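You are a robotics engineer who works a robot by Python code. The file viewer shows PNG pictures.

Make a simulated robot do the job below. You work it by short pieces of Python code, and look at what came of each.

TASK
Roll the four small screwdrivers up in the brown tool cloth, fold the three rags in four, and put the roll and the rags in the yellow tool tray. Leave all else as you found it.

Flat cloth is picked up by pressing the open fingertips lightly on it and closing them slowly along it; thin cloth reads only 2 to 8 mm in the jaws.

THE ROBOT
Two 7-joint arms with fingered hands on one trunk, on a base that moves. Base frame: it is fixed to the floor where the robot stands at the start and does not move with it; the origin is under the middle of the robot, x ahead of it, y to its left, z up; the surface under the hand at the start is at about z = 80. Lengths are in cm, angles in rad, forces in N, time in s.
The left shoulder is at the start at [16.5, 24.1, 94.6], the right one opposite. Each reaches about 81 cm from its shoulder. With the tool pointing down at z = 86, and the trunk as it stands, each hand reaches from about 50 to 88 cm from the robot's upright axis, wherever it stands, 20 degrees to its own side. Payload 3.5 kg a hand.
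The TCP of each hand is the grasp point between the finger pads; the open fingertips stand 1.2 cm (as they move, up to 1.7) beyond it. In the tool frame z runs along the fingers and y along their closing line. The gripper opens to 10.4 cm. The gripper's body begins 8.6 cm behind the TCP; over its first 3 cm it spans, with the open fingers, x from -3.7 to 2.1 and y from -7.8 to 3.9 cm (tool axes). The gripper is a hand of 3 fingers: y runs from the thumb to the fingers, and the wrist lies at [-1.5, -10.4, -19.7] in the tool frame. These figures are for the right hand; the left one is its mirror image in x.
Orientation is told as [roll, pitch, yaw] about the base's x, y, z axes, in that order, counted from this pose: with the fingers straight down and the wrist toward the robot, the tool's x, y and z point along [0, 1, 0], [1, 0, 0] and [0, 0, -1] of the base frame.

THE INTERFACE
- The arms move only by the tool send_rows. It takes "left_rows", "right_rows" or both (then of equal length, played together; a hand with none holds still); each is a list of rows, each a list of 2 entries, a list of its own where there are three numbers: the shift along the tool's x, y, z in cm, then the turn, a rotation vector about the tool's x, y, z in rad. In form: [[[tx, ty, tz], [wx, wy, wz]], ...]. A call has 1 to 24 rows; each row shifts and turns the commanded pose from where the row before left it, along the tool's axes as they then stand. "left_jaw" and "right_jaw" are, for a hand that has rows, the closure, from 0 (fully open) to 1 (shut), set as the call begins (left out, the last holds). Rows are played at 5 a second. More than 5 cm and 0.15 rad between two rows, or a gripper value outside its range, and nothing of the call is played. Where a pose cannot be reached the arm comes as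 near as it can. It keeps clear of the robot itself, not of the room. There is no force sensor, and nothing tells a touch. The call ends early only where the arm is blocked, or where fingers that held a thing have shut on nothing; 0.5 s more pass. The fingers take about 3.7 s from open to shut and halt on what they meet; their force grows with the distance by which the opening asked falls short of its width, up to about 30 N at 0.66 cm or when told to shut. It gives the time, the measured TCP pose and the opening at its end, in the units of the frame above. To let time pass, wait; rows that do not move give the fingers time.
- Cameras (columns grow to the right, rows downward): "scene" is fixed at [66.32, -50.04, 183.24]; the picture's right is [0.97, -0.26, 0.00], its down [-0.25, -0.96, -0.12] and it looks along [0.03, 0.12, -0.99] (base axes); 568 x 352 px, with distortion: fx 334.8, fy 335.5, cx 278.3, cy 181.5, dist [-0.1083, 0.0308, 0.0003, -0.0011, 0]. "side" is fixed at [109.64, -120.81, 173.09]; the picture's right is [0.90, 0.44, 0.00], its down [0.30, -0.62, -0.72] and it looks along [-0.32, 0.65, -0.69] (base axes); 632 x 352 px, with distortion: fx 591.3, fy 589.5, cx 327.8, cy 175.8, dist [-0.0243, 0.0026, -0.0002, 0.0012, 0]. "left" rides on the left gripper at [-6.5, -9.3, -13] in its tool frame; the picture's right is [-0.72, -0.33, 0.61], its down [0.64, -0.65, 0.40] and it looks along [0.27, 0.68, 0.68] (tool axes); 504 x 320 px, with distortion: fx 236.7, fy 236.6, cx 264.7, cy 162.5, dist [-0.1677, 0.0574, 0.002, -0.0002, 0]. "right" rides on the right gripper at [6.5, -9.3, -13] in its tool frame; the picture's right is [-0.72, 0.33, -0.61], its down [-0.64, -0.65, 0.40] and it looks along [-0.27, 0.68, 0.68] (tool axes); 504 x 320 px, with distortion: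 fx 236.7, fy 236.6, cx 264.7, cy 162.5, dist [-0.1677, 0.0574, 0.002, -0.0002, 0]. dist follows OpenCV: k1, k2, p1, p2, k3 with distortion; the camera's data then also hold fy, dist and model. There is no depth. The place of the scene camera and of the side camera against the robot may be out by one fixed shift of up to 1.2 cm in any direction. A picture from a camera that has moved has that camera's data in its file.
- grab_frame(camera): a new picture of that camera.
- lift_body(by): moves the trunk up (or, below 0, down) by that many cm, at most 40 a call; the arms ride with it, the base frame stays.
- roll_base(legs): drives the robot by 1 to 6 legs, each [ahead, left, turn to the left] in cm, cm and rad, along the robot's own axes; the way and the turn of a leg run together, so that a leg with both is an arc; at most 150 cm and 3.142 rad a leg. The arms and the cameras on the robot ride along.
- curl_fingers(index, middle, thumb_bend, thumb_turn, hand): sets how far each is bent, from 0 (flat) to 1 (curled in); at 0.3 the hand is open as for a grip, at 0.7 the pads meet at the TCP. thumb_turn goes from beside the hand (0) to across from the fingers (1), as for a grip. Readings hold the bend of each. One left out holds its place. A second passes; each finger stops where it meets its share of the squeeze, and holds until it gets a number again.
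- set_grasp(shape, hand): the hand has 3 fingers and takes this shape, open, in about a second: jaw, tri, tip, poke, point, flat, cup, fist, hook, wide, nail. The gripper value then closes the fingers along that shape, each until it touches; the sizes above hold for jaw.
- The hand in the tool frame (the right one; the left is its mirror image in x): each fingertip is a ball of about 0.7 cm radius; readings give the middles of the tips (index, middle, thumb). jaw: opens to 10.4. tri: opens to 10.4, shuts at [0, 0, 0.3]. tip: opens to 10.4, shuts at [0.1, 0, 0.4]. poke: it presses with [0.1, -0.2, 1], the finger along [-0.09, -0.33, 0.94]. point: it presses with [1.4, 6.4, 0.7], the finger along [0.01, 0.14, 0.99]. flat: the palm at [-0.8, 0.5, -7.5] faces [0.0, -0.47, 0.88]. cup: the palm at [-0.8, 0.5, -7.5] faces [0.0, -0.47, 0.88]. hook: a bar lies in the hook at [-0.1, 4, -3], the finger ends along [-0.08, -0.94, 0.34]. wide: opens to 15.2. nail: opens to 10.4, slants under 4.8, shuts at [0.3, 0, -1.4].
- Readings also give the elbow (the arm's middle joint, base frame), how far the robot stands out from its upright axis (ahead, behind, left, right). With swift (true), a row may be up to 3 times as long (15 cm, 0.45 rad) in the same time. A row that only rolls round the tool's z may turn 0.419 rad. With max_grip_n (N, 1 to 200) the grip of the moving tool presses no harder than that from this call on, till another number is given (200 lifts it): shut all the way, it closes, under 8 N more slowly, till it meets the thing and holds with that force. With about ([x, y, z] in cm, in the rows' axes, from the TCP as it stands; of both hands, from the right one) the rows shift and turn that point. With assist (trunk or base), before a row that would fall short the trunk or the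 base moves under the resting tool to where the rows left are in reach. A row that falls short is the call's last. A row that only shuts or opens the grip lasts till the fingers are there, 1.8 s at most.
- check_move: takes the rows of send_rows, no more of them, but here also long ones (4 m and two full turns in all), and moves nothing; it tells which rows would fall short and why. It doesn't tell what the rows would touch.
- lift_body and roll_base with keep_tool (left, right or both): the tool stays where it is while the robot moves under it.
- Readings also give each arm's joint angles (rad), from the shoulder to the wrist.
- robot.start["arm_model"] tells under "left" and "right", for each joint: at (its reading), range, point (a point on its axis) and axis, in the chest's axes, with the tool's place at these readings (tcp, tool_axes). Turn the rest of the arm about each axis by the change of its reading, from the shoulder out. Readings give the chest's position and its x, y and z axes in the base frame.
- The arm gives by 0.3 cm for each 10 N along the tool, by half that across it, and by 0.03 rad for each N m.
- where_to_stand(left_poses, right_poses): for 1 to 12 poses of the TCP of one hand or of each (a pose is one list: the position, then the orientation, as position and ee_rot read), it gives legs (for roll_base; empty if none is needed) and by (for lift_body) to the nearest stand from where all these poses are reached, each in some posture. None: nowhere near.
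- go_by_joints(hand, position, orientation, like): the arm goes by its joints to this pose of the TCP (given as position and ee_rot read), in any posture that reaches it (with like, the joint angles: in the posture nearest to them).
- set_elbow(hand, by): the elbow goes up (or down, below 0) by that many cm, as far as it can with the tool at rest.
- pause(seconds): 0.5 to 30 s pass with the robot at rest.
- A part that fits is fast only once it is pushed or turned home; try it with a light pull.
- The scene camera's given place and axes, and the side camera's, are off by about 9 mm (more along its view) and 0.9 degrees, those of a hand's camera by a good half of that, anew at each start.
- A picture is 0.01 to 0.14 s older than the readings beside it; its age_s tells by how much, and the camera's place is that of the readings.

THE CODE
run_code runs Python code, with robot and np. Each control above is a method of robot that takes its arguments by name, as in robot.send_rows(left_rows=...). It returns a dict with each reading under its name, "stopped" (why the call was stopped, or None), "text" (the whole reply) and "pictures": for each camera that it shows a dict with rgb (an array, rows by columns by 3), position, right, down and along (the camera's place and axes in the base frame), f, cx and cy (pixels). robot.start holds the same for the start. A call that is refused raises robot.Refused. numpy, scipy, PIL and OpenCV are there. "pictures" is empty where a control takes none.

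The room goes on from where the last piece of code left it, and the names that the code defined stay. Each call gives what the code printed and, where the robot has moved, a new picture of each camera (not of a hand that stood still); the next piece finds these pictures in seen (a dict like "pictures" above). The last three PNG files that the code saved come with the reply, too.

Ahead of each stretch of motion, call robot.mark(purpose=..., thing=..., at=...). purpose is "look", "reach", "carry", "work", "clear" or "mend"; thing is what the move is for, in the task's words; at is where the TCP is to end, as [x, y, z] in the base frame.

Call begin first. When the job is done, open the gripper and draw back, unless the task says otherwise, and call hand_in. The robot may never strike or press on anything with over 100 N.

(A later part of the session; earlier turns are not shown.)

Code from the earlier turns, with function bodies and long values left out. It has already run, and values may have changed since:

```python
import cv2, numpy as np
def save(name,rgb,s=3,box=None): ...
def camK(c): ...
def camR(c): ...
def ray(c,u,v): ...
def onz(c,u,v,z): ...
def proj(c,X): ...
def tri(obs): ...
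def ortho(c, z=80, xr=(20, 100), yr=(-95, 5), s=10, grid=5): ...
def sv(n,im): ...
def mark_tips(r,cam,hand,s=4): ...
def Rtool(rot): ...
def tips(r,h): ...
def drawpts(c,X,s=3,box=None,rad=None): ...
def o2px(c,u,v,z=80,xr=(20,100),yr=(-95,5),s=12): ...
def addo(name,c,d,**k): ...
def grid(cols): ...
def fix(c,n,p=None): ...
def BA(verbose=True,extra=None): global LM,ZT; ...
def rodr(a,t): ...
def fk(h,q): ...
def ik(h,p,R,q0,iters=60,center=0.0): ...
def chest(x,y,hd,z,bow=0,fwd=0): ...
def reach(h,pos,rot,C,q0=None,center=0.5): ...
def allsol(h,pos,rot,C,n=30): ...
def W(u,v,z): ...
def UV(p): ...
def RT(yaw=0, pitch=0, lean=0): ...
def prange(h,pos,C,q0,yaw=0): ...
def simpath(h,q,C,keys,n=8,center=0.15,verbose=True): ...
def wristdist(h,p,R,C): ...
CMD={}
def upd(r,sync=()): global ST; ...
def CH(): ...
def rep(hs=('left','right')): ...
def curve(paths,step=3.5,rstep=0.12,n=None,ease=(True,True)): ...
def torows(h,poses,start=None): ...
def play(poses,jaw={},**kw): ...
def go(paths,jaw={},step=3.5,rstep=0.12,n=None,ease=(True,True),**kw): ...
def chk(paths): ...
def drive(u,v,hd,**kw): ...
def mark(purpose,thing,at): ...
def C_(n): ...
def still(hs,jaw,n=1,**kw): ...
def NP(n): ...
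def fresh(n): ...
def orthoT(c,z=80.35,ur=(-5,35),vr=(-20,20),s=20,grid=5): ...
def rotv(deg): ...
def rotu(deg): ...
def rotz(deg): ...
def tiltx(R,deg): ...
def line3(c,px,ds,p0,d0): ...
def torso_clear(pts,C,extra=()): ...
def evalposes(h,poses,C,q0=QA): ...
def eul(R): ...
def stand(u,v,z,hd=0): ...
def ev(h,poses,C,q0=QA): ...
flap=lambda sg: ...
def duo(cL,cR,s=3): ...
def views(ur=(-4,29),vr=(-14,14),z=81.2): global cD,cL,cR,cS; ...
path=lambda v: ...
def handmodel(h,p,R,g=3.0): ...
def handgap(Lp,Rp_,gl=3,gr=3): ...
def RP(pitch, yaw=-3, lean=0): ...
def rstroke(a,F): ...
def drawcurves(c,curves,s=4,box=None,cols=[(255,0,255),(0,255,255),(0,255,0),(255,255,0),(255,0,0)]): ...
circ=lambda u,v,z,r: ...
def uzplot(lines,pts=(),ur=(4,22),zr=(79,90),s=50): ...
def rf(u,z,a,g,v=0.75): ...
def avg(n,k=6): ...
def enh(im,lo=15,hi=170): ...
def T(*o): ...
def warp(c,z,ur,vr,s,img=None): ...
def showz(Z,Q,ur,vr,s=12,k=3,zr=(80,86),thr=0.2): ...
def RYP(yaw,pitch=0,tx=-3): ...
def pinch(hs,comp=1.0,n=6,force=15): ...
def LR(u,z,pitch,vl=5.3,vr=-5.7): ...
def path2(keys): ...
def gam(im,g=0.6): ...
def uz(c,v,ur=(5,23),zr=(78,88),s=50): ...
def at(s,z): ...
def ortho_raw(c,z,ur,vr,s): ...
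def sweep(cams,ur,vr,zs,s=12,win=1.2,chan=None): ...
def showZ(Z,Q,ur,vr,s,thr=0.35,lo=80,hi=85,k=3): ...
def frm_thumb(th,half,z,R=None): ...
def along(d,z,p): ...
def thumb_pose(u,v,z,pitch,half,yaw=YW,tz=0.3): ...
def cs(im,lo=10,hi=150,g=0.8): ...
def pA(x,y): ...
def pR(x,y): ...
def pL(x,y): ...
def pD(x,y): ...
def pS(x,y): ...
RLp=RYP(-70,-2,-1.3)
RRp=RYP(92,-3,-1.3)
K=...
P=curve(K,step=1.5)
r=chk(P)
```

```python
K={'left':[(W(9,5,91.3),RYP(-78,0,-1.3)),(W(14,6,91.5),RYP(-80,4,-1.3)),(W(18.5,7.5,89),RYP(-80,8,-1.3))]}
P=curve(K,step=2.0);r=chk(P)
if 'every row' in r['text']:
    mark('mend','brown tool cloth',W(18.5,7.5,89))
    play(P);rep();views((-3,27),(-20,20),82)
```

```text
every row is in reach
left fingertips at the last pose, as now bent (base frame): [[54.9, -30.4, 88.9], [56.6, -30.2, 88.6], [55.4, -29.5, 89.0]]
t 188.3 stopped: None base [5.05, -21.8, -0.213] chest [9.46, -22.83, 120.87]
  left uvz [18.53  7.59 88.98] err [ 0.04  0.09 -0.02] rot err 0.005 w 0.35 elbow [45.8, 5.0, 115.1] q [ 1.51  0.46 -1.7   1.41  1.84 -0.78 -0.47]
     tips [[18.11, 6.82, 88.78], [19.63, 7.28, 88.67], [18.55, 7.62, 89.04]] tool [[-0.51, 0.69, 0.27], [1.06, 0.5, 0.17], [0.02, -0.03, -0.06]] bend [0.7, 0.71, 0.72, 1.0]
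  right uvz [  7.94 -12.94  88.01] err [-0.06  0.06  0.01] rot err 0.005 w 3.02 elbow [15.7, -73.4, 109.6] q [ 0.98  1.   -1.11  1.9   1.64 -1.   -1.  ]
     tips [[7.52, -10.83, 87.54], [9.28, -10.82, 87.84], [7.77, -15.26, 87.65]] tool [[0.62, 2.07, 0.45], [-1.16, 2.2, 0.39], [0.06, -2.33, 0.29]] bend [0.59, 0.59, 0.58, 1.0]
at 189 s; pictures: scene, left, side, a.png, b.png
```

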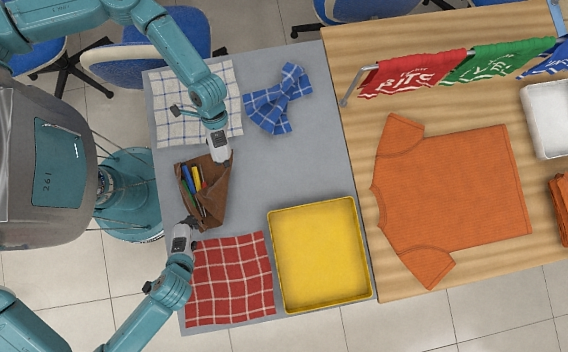

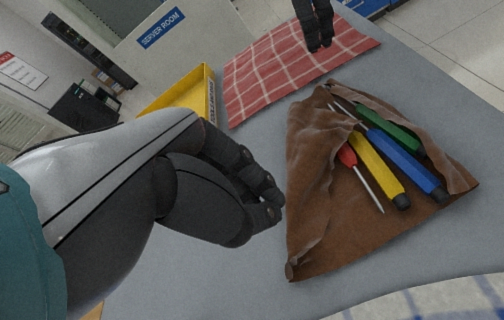

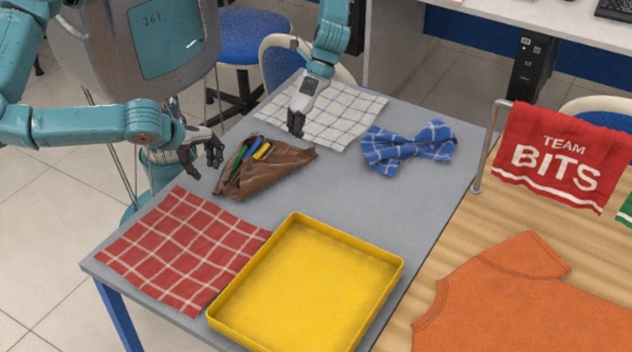

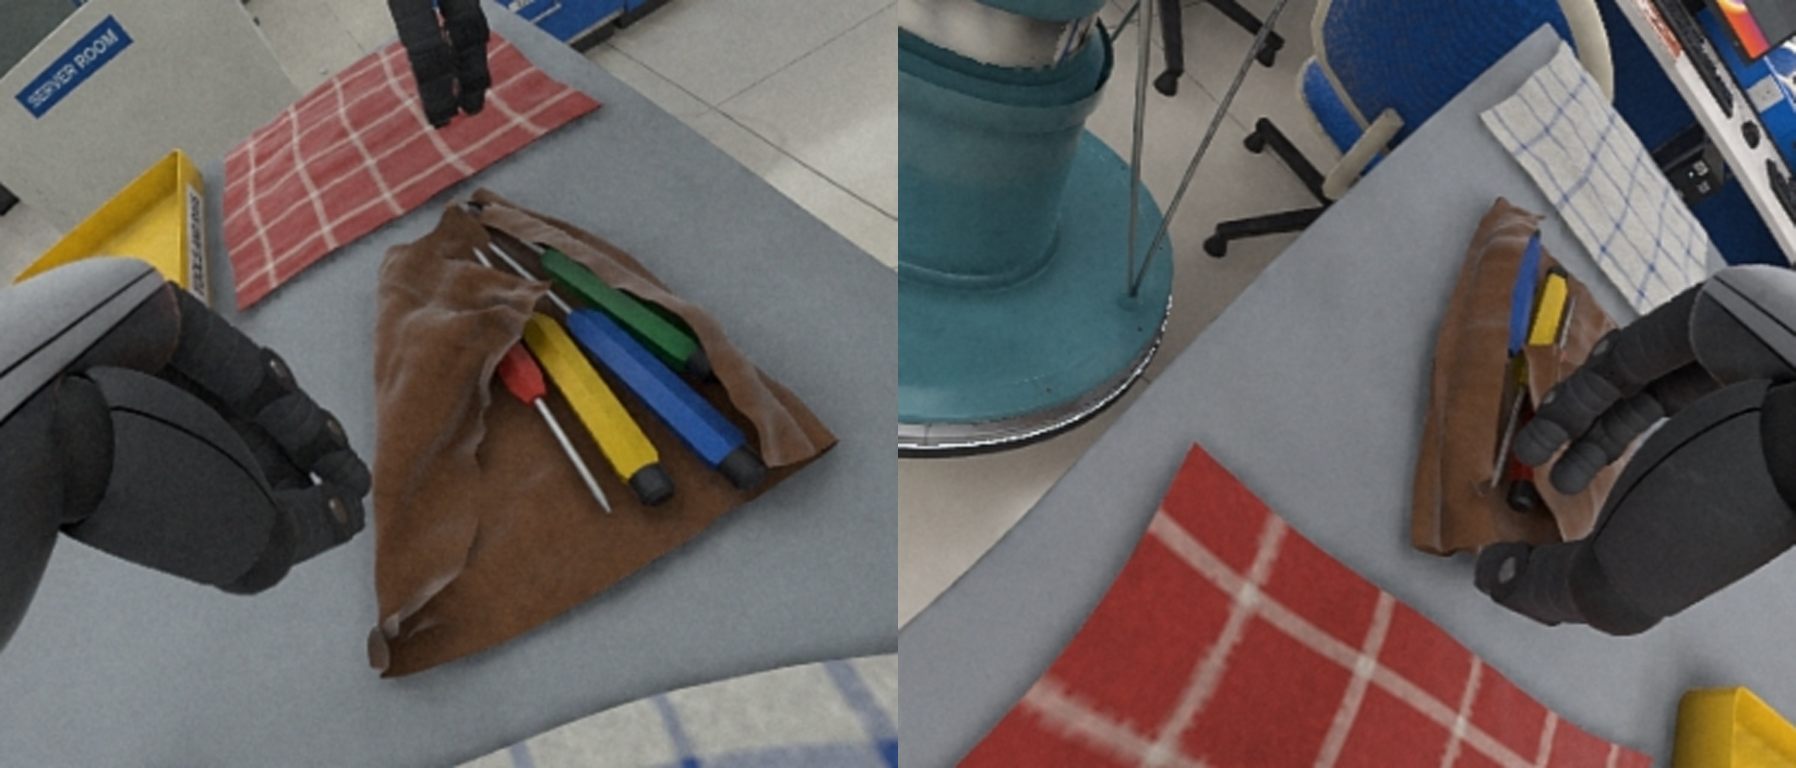

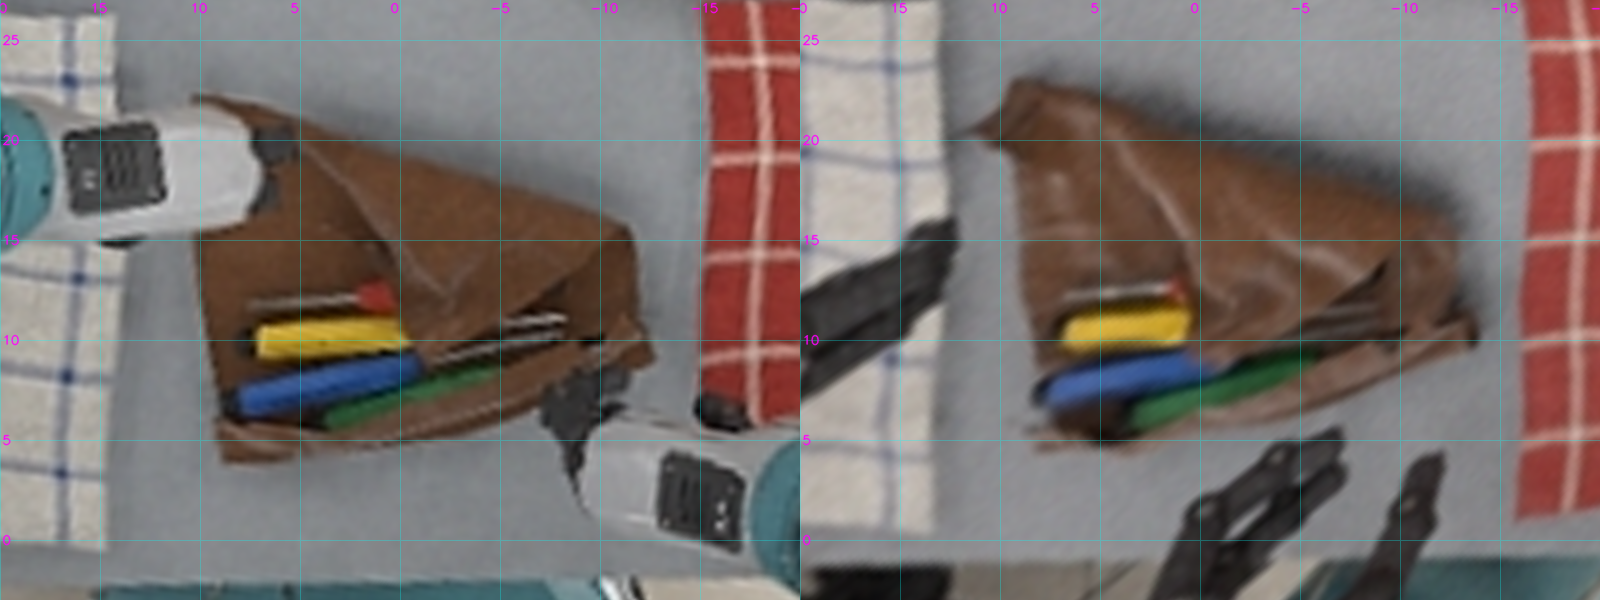

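```python
cR=avg('right',12);cL=avg('left',12);cS=avg('scene',12);cD=avg('side',12)
save('a.png',cs(cL['rgb'],5,130,0.7),6,(270,65,490,295))
save('b.png',cs(cR['rgb'],5,130,0.7),7.5,(200,75,320,245))
im1=cv2.resize(gam(cD['rgb'])[120:210,205:325],None,fx=8,fy=8,interpolation=cv2.INTER_CUBIC)
im2=cv2.resize(gam(cS['rgb'])[145:235,165:245],None,fx=8,fy=8,interpolation=cv2.INTER_CUBIC)
sv('c.png',np.hstack([im1,im2]))
```

```text
at 189 s; pictures: a.png, b.png, c.png
```

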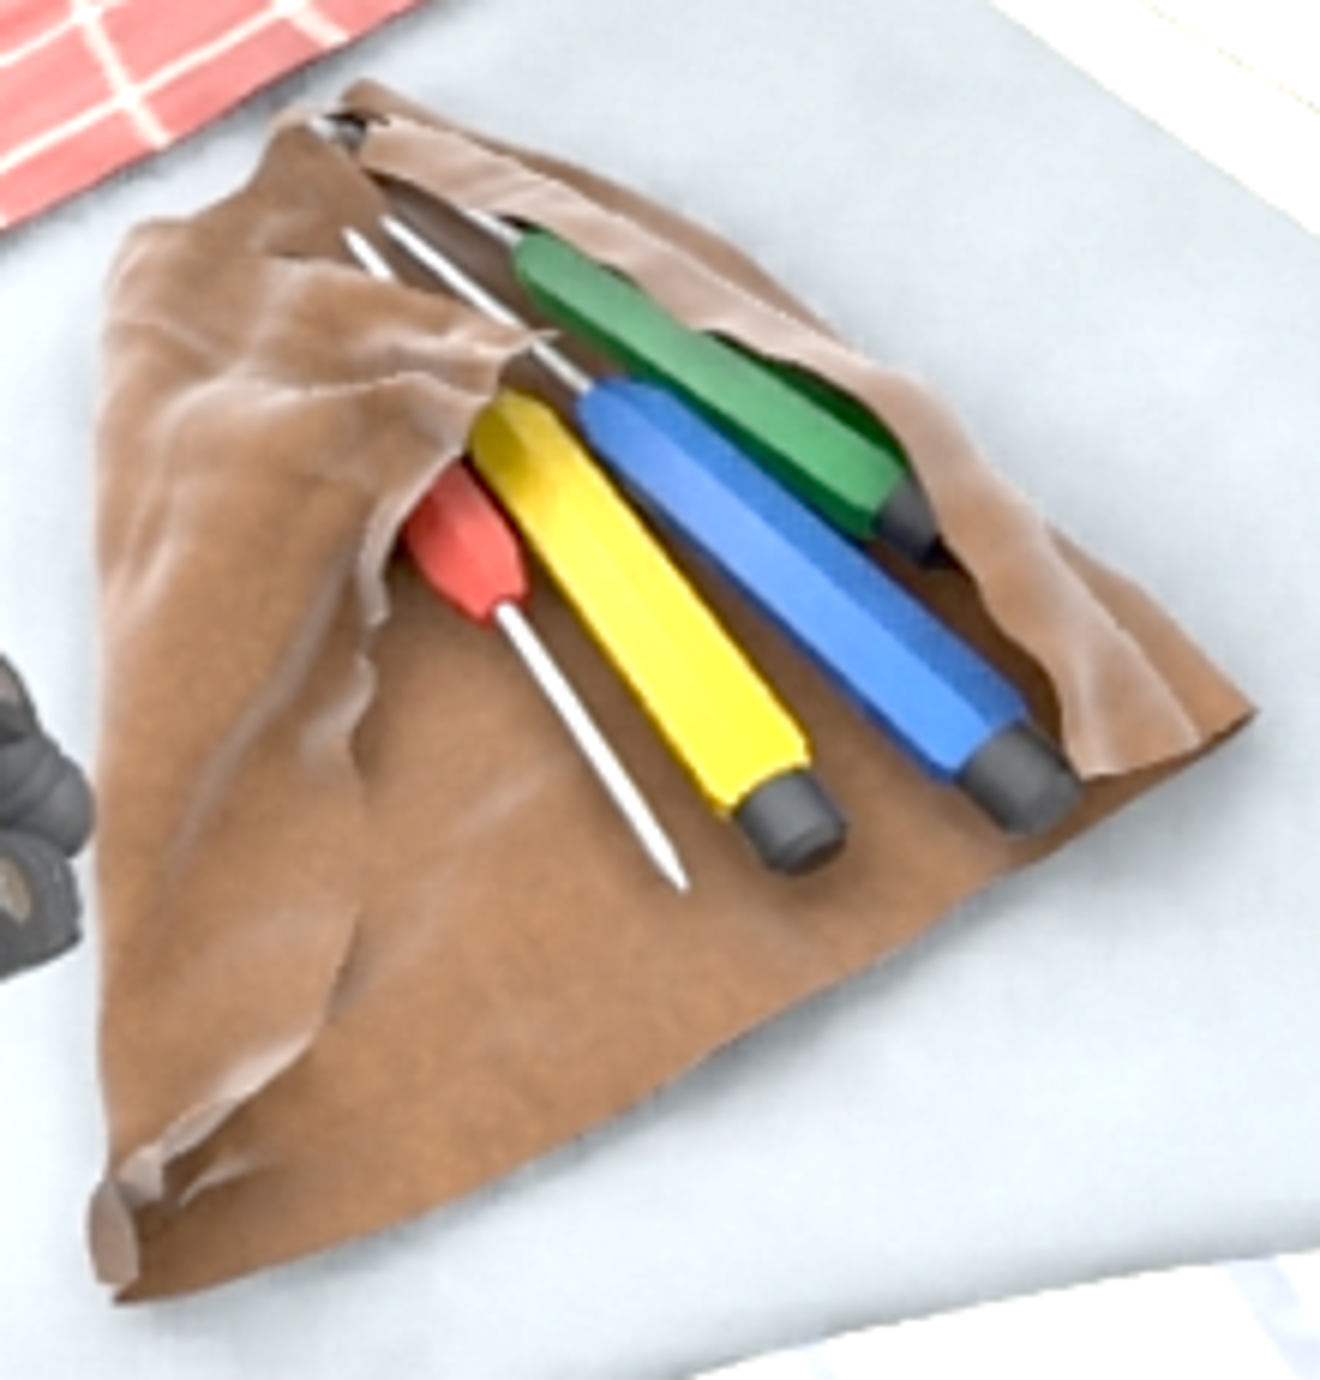

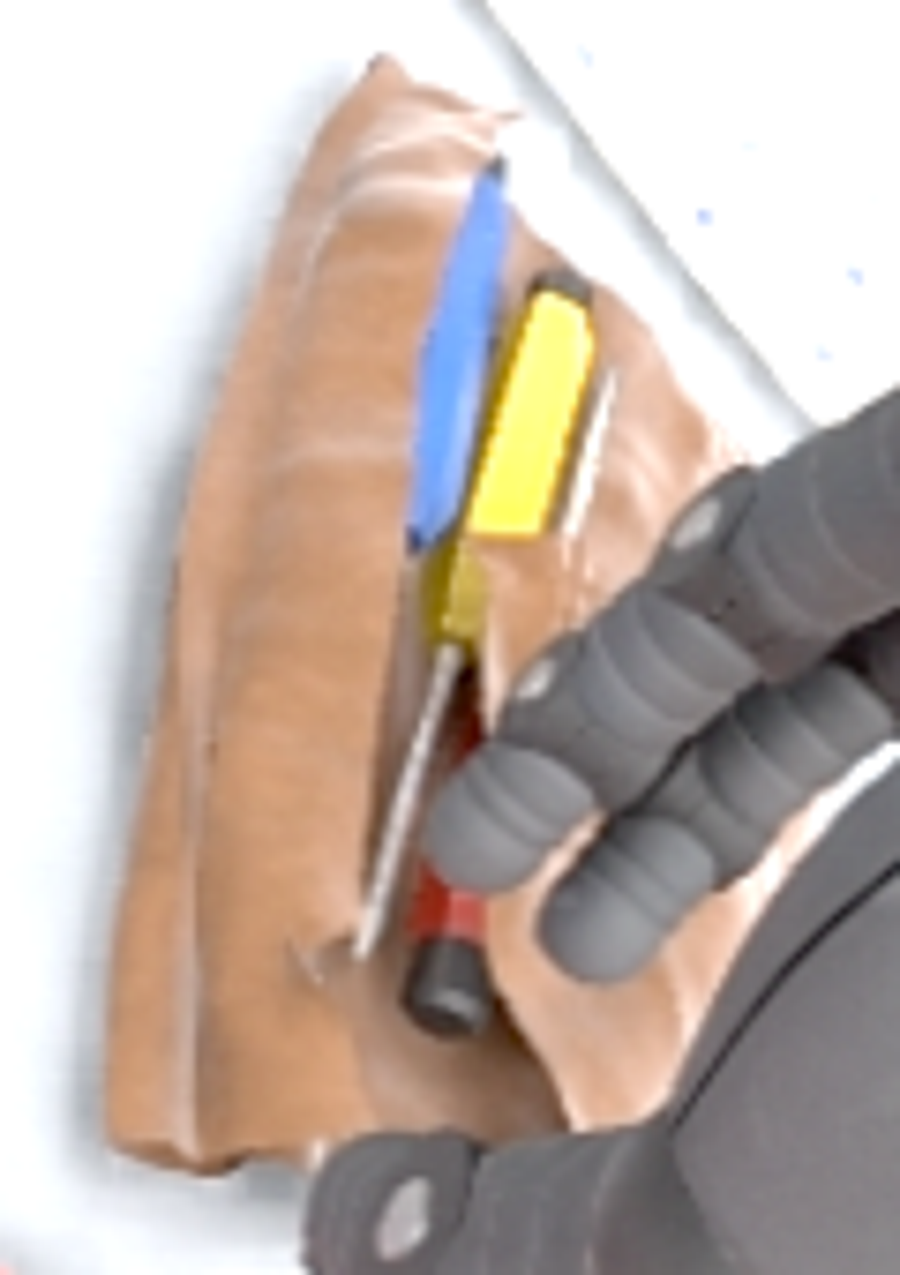

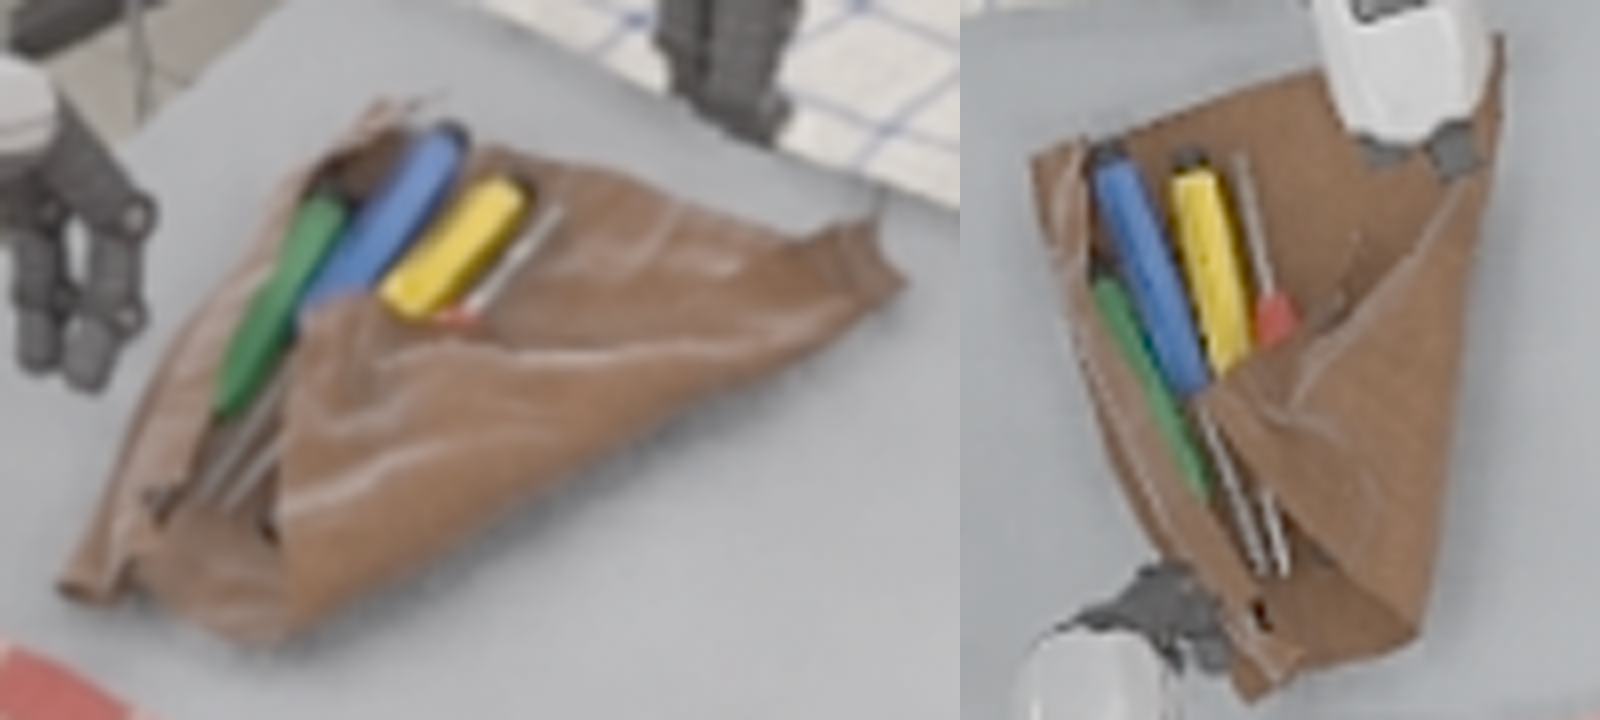

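```python
def pL(x,y): return (cL,270+x/6-.5,65+y/6-.5)
def pR(x,y): return (cR,200+x/7.5-.5,75+y/7.5-.5)
def pD(x,y): return (cD,205+x/8-.5,120+y/8-.5)
def pS(x,y): return (cS,165+(x-960)/8-.5,145+y/8-.5)
def edge3(A,B,zs=np.arange(80.2,87,0.02)):
    # A: list of (c,px,py) points; B: polyline in another camera
    c2=B[0][0];Bp=np.array([b[1:] for b in B]);t=np.linspace(0,1,40)[:,None];Bd=np.vstack([Bp[i]*(1-t)+Bp[i+1]*t for i in range(len(Bp)-1)]);out=[]
    for a in A:
        X=np.array([onz(a[0],a[1],a[2],z) for z in zs]);p=proj(c2,X);d=np.linalg.norm(p[:,None]-Bd[None],axis=2).min(1);i=d.argmin();out.append(X[i]);print(UV(X[i]),round(d[i],2))
    return out
print('corner');T(pL(558,332),pR(470,538),pS(1190,405))
print('side edge from scene/right');edge3([pS(1240,480),pS(1285,545),pS(1330,578),pS(1375,608)],[pR(470,538),pR(487,600),pR(483,720),pR(490,940),pR(510,1005),pR(545,1060),pR(575,1130)])
print('side edge from scene/side');edge3([pS(1240,480),pS(1285,545),pS(1330,578),pS(1375,608)],[pD(303,325),pD(290,400),pD(280,470),pD(282,515),pD(288,580),pD(285,635)])
print('hinge');T(pS(1418,632),pD(285,638))
print('far edge');edge3([pS(1235,365),pS(1290,330),pS(1330,310),pS(1350,270)],[pL(558,332),pL(500,385),pL(465,455),pL(400,510),pL(385,615),pL(365,660),pL(355,750),pL(360,900),pL(320,1040),pL(165,1160)])
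print('far-left');T(pL(115,1300),pS(1502,35));T(pL(105,1280),pD(878,190))
print('green butt');T(pL(925,545),pS(1097,272));print('green neck');T(pL(518,243),pD(225,412),pS(1205,492));print('green tip',UV(onz(cL,*pL(305,120)[1:],81.3)))
print('blue butt');T(pL(1038,800),pS(1105,145),pD(452,128));print('blue neck');T(pL(590,392),pS(1197,398));print('blue tip');T(pL(385,217),pS(1262,572))
print('yellow butt');T(pL(805,843),pS(1190,148),pD(518,182));print('yellow neck',UV(onz(cR,*pR(452,645)[1:],81.2)));print('yellow tip');T(pL(346,230),pS(1285,575),pR(358,955))
print('red tip');T(pL(686,888),pS(1238,155),pR(612,372));print('red neck');T(pL(503,607),pS(1268,297));print('red butt',UV(onz(cR,*pR(447,1005)[1:],81.2)))
print('near-left corner');T(pL(1082,778),pR(522,115),pD(455,85));print('rear fold left');T(pL(1256,712),pR(380,55),pS(1032,160));print('rear fold right');T(pR(110,1140),pS(1248,700),pD(60,585));print('near right corner');T(pS(1300,655),pL(275,125))
```

```text
corner
[ 8.72 -1.54 82.6 ] [0.04, 0.09, 0.06]
side edge from scene/right
[10.14 -4.6  82.84] 0.07
[11.41 -7.24 82.8 ] 0.05
[12.89 -8.72 82.9 ] 0.1
[ 14.36 -10.08  82.98] 5.55
side edge from scene/side
[ 9.57 -4.39 80.2 ] 1.91
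[11.25 -7.2  81.98] 3.95
[13.13 -8.77 84.2 ] 2.75
[ 14.93 -10.16  86.22] 1.22
hinge
[ 15.46 -11.17  80.84] [0.02, 0.02]
far edge
[10.6  -0.37 82.84] 0.16
[12.75  0.61 82.5 ] 0.06
[14.04  1.32 80.76] 0.08
[14.99  2.72 80.58] 0.12
far-left
[22.05 10.58 80.59] [0.11, 0.11]
[20.87 10.91 83.49] [0.09, 0.09]
green butt
[ 5.42  4.32 80.65] [0.01, 0.01]
green neck
[ 8.35 -4.89 81.26] [0.32, 0.23, 0.21]
green tip [ 10.32 -11.96  81.3 ]
blue butt
[ 6.52  8.92 81.21] [0.06, 0.08, 0.04]
blue neck
[ 8.59 -1.14 81.1 ] [0.03, 0.03]
blue tip
[10.01 -8.   81.01] [0.03, 0.03]
yellow butt
[ 9.61  8.14 81.02] [0.18, 0.23, 0.1]
yellow neck [10.13 -2.19 81.2 ]
yellow tip
[10.84 -8.23 81.01] [0.01, 0.05, 0.05]
red tip
[11.39  7.79 80.77] [0.11, 0.06, 0.05]
red neck
[11.82  2.16 81.13] [0.03, 0.03]
red butt [12.51 -7.96 81.2 ]
near-left corner
[ 6.22  9.32 82.36] [0.12, 0.13, 0.19]
rear fold left
[ 3.47  8.93 80.9 ] [0.11, 0.06, 0.15]
rear fold right
[  8.63 -12.64  80.54] [0.07, 0.06, 0.06]
near right corner
[ 11.1  -11.31  82.09] [0.09, 0.09]
at 189 s; pictures: none, as the robot has not moved
```

```python
def tp(u,v,z,R,half,tz=0.29): return (W(u,v,z)-R@np.array([0,-half,tz]),R)
Rs=RT(95,-5,24)
K={'right':[tp(10.2,-13,86.3,RT(91,-7,14),1.9),tp(11.2,-10.3,83.3,Rs,1.8),tp(11.0,-8.3,82.2,Rs,1.8),tp(10.8,-4.0,82.17,Rs,1.8)]}
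P=curve(K,step=1.3);print(len(P['right']),[handgap(CMD['left'],b,4.5,3.6)[0] for b in P['right']][::3])
for nm,pp in (('last',P['right'][-1]),):
    print(UV(pp[0]),'fingers',UV(pp[0]+pp[1]@np.array([0,1.8,0.4])))
r=chk(P)
if 'every row' in r['text']:
    mark('mend','brown tool cloth',P['right'][-1][0])
    P['left']=[CMD['left']]*len(P['right'])
    play(P,{'right':0.8,'left':0.72});rep();views((-3,27),(-20,20),82)
```

```text
13 [12.2, 10.1, 8.8, 6.9, 6.2]
[10.56 -2.48 83.15] fingers [10.37 -0.68 83.5 ]
every row is in reach
right fingertips at the last pose, as now bent (base frame): [[45.9, -36.8, 83.6], [47.6, -36.7, 83.8], [46.7, -40.8, 82.0]]
t 191.6 stopped: None base [5.05, -21.8, -0.213] chest [9.44, -22.83, 120.9]
  left uvz [18.53  7.6  88.99] err [ 0.04  0.1  -0.01] rot err 0.007 w 2.9 elbow [45.8, 5.0, 115.1] q [ 1.51  0.46 -1.7   1.41  1.84 -0.78 -0.46]
     tips [[18.23, 5.37, 88.67], [19.93, 5.7, 88.45], [18.13, 9.78, 88.69]] tool [[-0.63, 2.15, 0.4], [1.11, 2.12, 0.39], [0.03, -2.21, 0.31]] bend [0.59, 0.59, 0.59, 1.0]
  right uvz [10.5  -2.41 83.16] err [-0.05  0.08  0.01] rot err 0.004 w 2.03 elbow [20.6, -66.5, 102.6] q [ 0.85  0.65 -1.06  1.46  2.   -1.03 -1.55]
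     tips [[9.69, -0.7, 83.44], [11.42, -0.6, 83.57], [10.76, -3.96, 82.16]] tool [[0.63, 1.77, 0.37], [-1.1, 1.7, 0.44], [-0.01, -1.84, 0.3]] bend [0.62, 0.62, 0.62, 1.0]
at 192 s; pictures: scene, right, left, side, a.png, b.png
```

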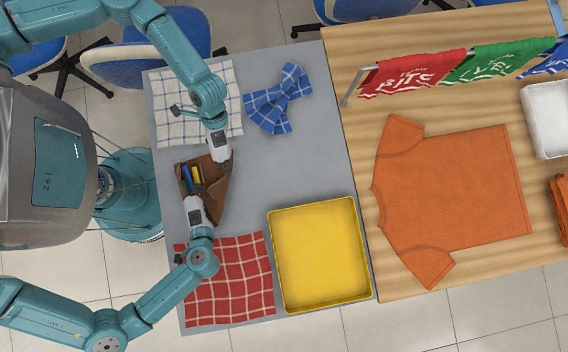

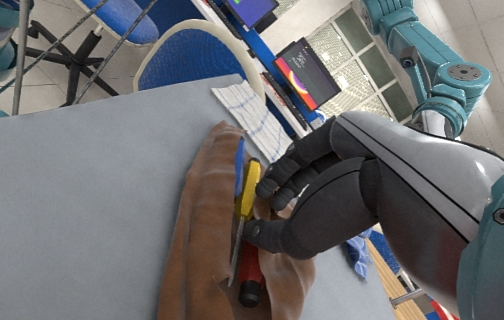

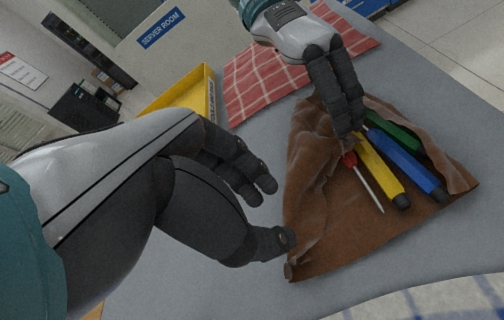

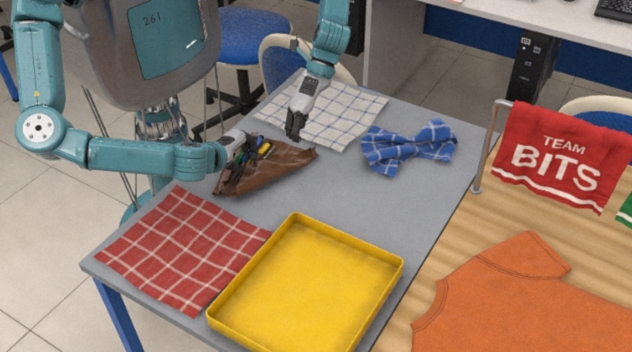

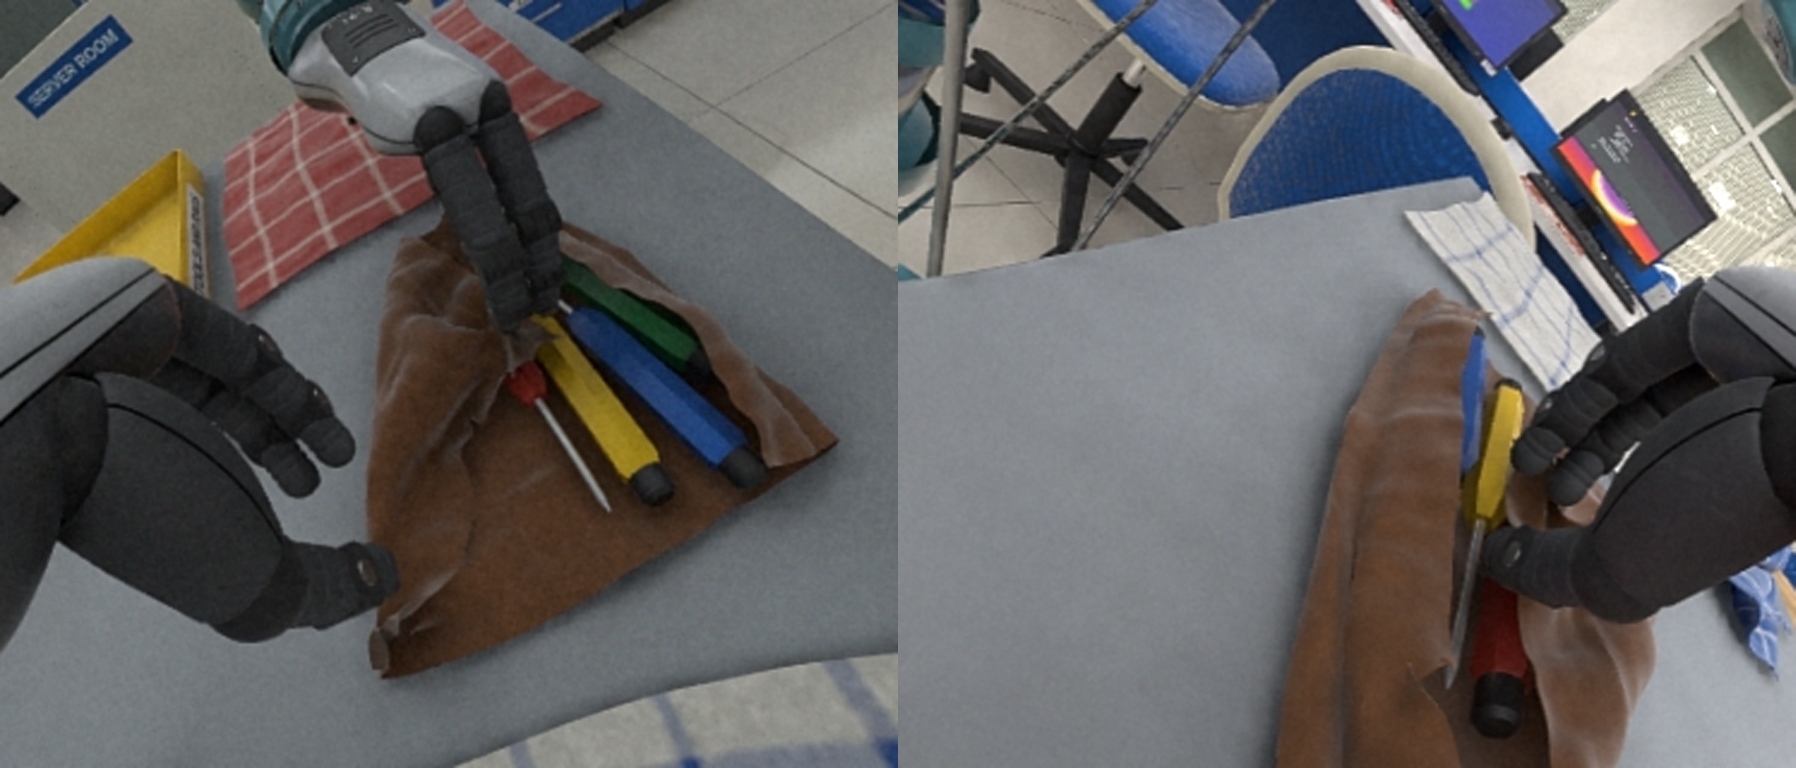

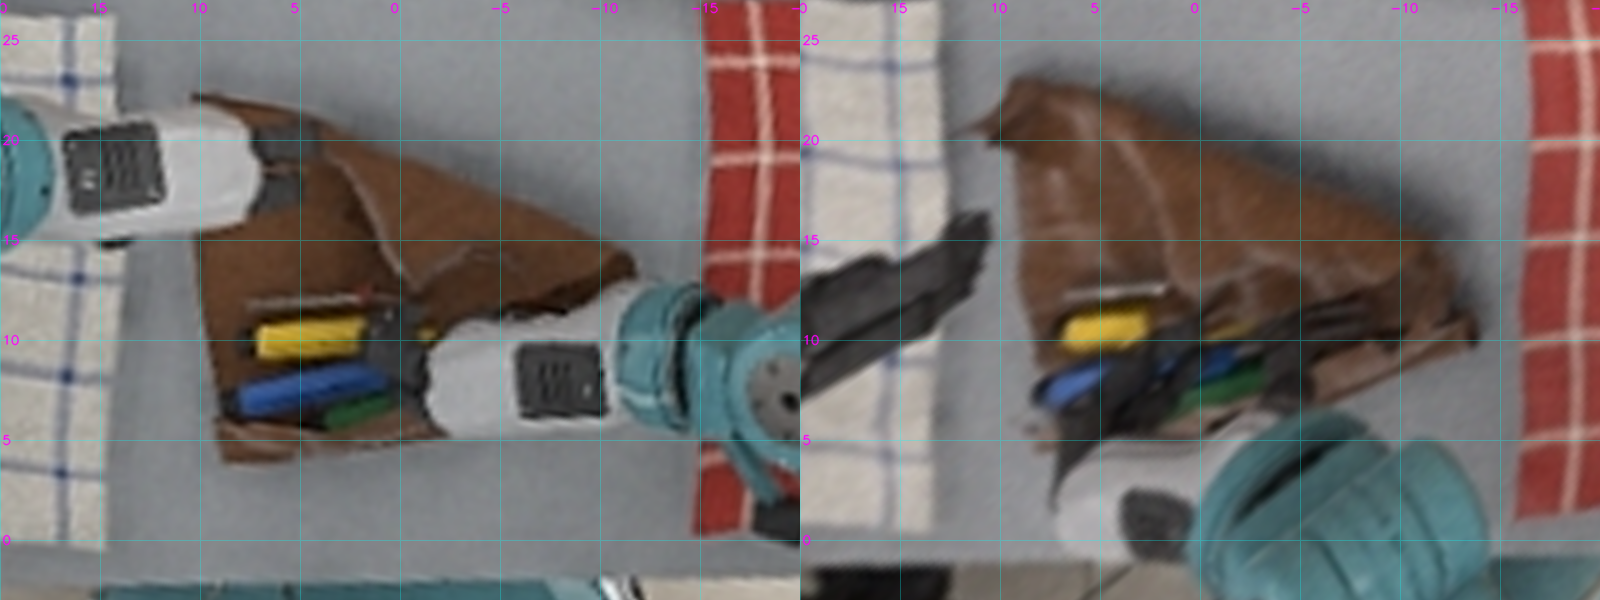

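```python
cR=avg('right',12);cL=avg('left',12);cS=avg('scene',12);cD=avg('side',12)
save('a.png',cs(cL['rgb'],5,130,0.7),6,(270,65,490,295))
save('b.png',cs(cR['rgb'],5,130,0.7),7.5,(200,160,340,320))
im1=cv2.resize(gam(cD['rgb'])[120:210,205:325],None,fx=8,fy=8,interpolation=cv2.INTER_CUBIC)
im2=cv2.resize(gam(cS['rgb'])[145:235,165:245],None,fx=8,fy=8,interpolation=cv2.INTER_CUBIC)
sv('c.png',np.hstack([im1,im2]))
```

```text
at 192 s; pictures: a.png, b.png, c.png
```

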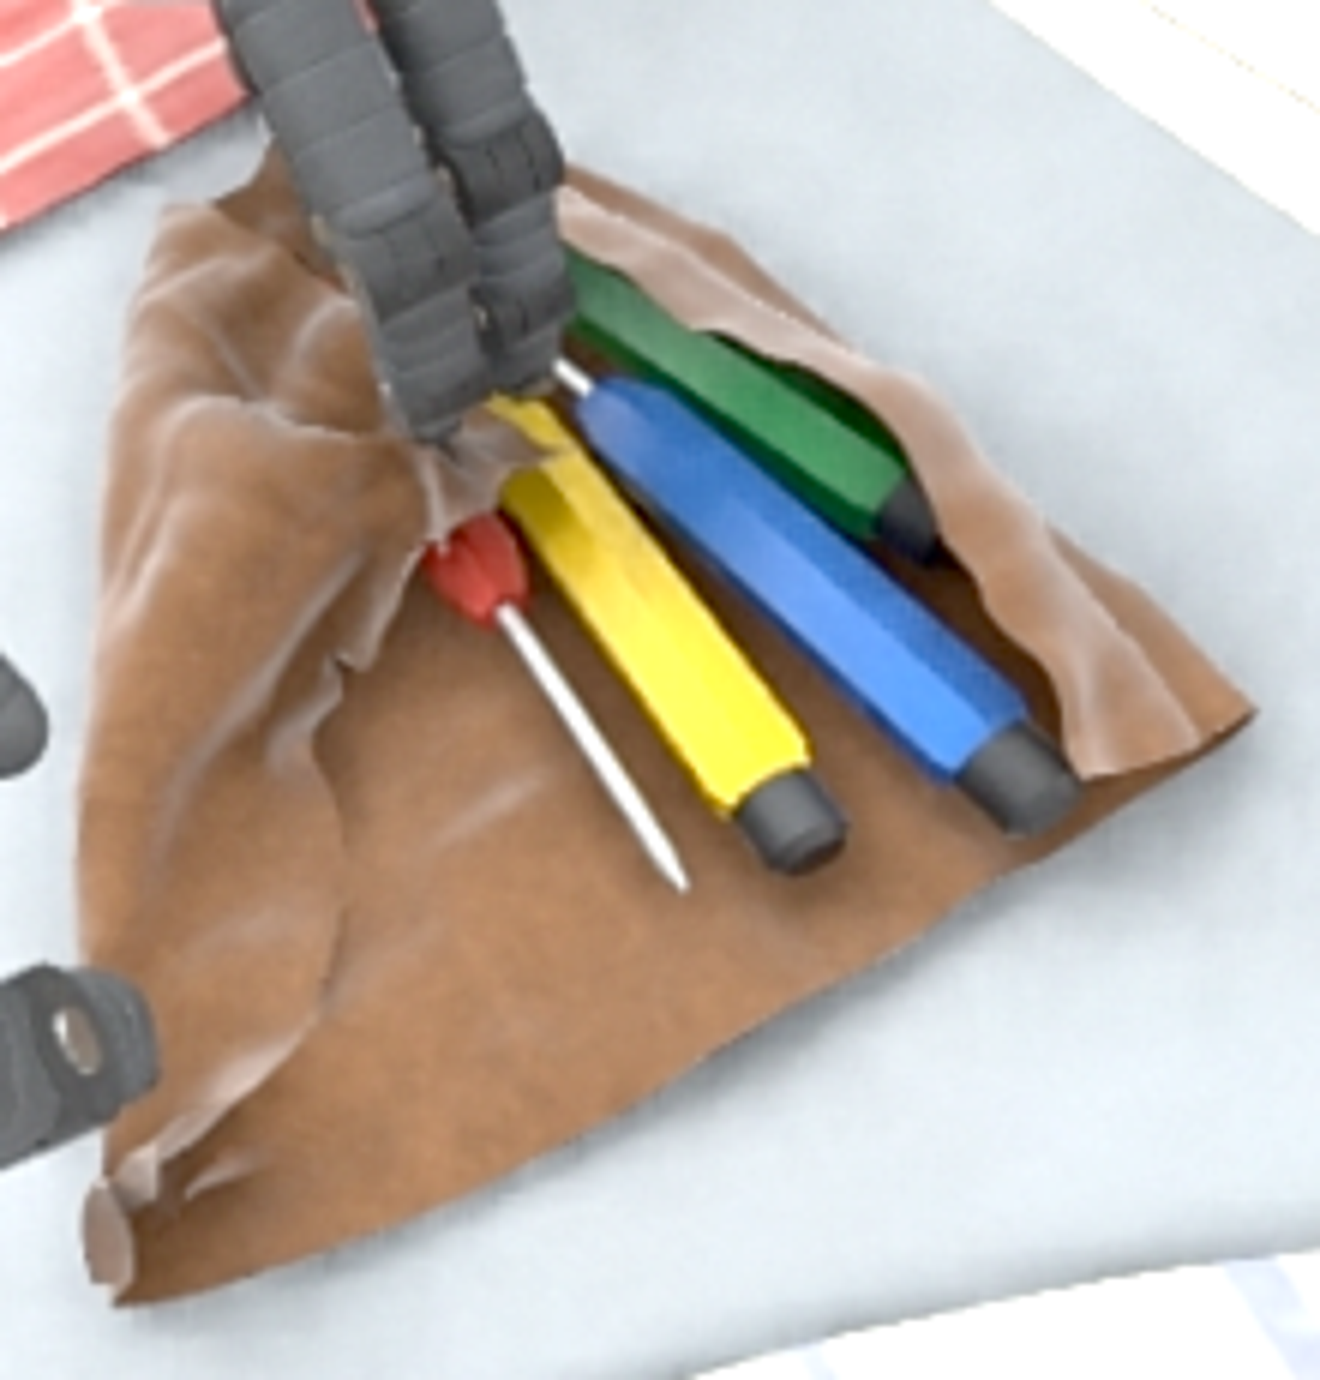

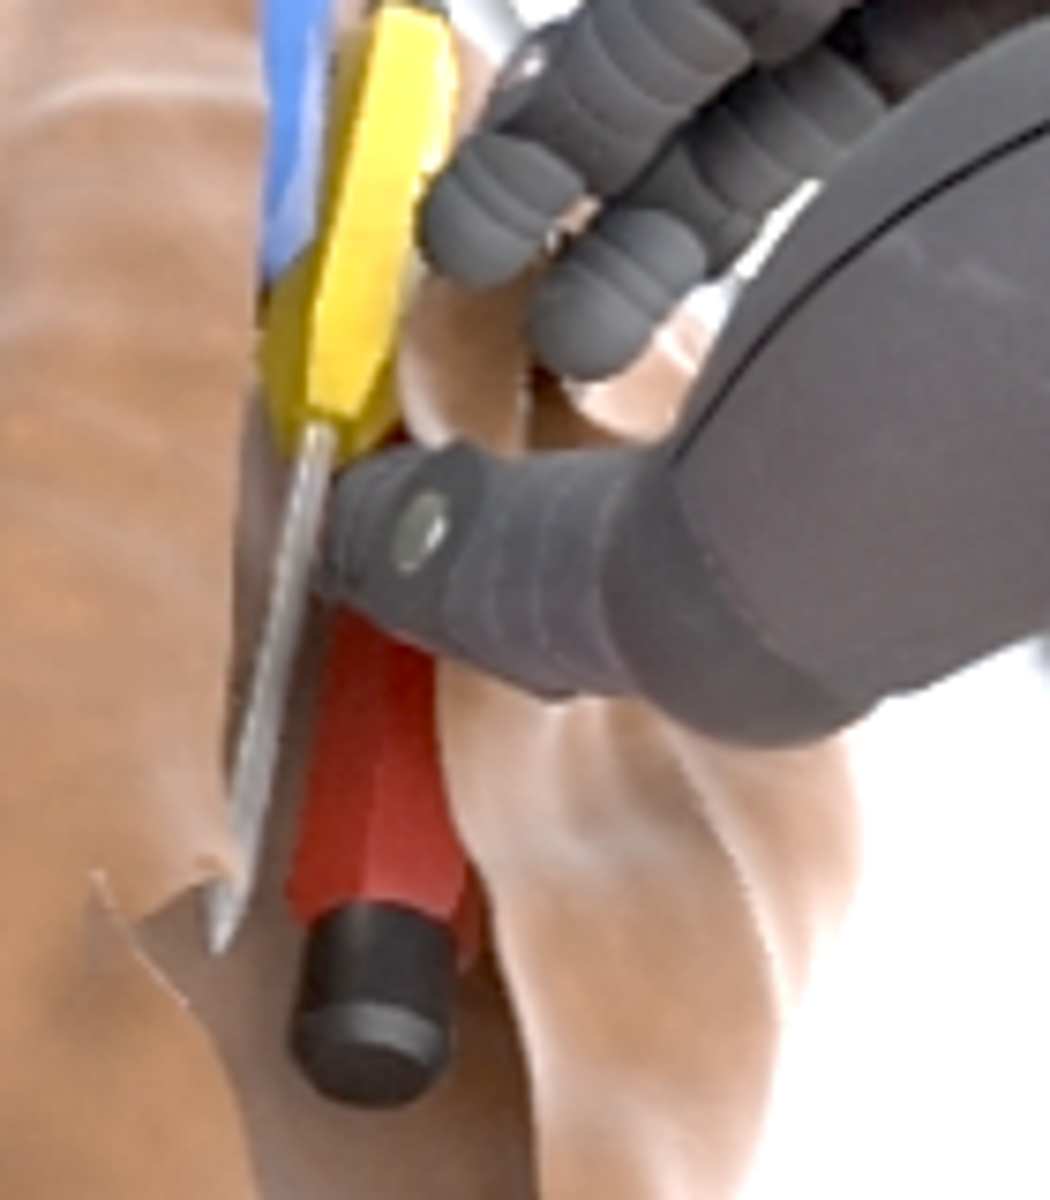

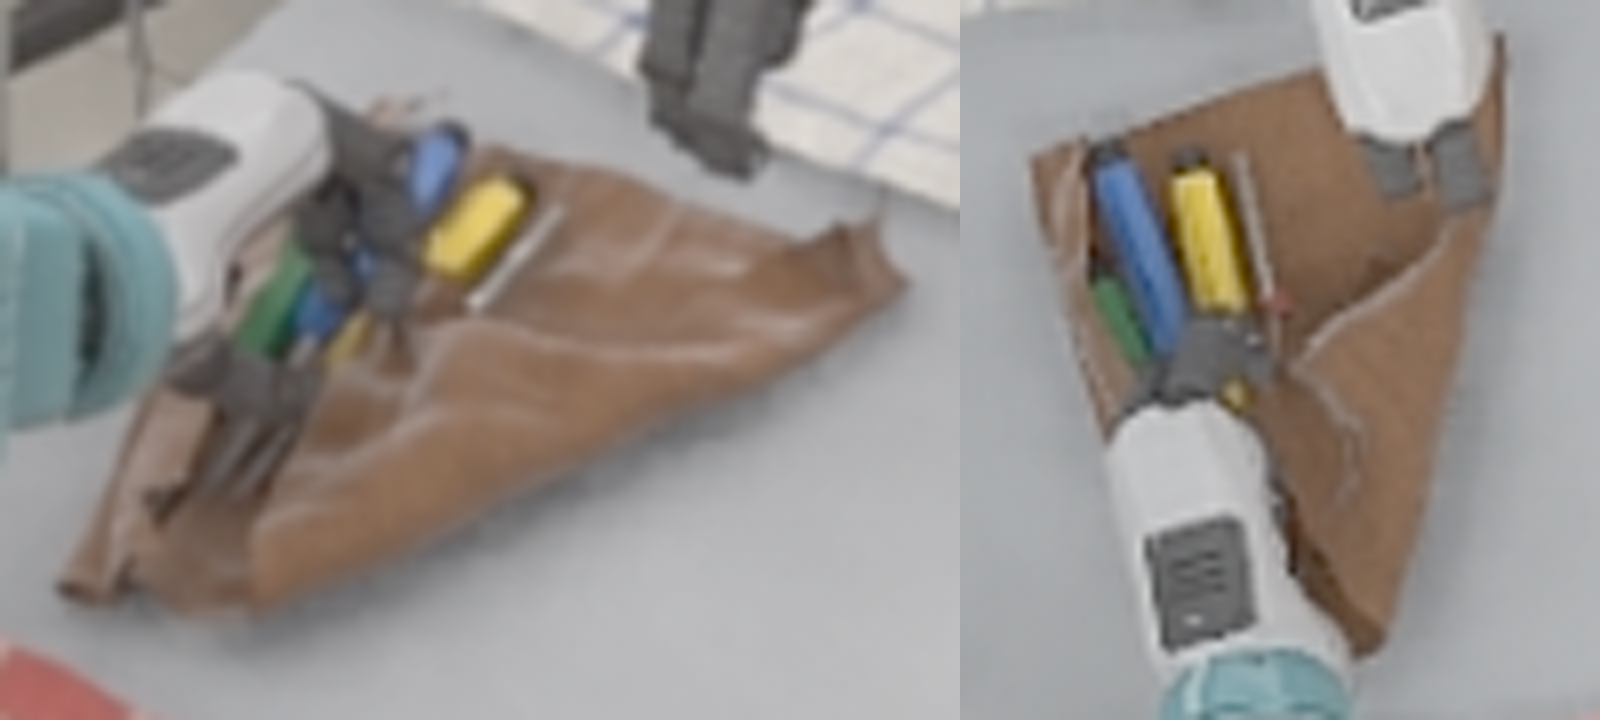

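```python
Rs2=RT(92,-12,20)
K={'right':[tp(11.6,-3.0,84.0,Rs,1.8),tp(13.5,-0.9,83.4,Rs,1.8),tp(14.3,-1.0,81.45,Rs,1.8),tp(15.3,-1.6,81.2,Rs,1.8),tp(19.5,-4.6,81.17,Rs2,1.8)],
   'left':[(W(18,9.5,89),RYP(-80,6,-1.3)),(W(18,11,89),RYP(-80,5,-1.3)),(W(18,12,89),RYP(-80,4,-1.3)),(W(18,12.3,89),RYP(-80,4,-1.3)),(W(18,13,89),RYP(-80,2,-1.3))]}
P=curve(K,step=1.2);print(len(P['right']),[handgap(a,b,4.5,3.6)[0] for a,b in zip(P['left'],P['right'])])
r=chk(P)
if 'every row' in r['text']:
    mark('mend','brown tool cloth',P['right'][-1][0])
    play(P);rep(('right',));views((-3,30),(-20,20),81)
```

```text
14 [5.9, 5.4, 4.9, 4.0, 3.2, 3.2, 3.7, 3.9, 4.3, 4.8, 5.5, 6.1, 6.5, 6.6]
every row is in reach
left fingertips at the last pose, as now bent (base frame): [[55.0, -26.4, 88.6], [56.7, -26.1, 88.5], [55.2, -21.9, 88.6]]
right fingertips at the last pose, as now bent (base frame): [[54.6, -38.3, 82.1], [56.3, -38.5, 82.5], [55.3, -41.8, 81.2]]
t 194.7 stopped: None base [5.05, -21.8, -0.213] chest [9.43, -22.83, 120.92]
  right uvz [19.19 -2.9  82.03] err [-0.05  0.11  0.  ] rot err 0.002 w 2.06 elbow [25.71, -62.2, 103.2] q [ 0.98  0.46 -1.04  1.09  1.95 -1.07 -1.7 ]
     tips [[18.46, -1.14, 82.13], [20.17, -1.12, 82.42], [19.46, -4.53, 81.16]] tool [[0.63, 1.77, 0.37], [-1.1, 1.7, 0.44], [-0.01, -1.84, 0.3]] bend [0.62, 0.62, 0.62, 1.0]
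at 195 s; pictures: scene, right, left, side, a.png, b.png
```

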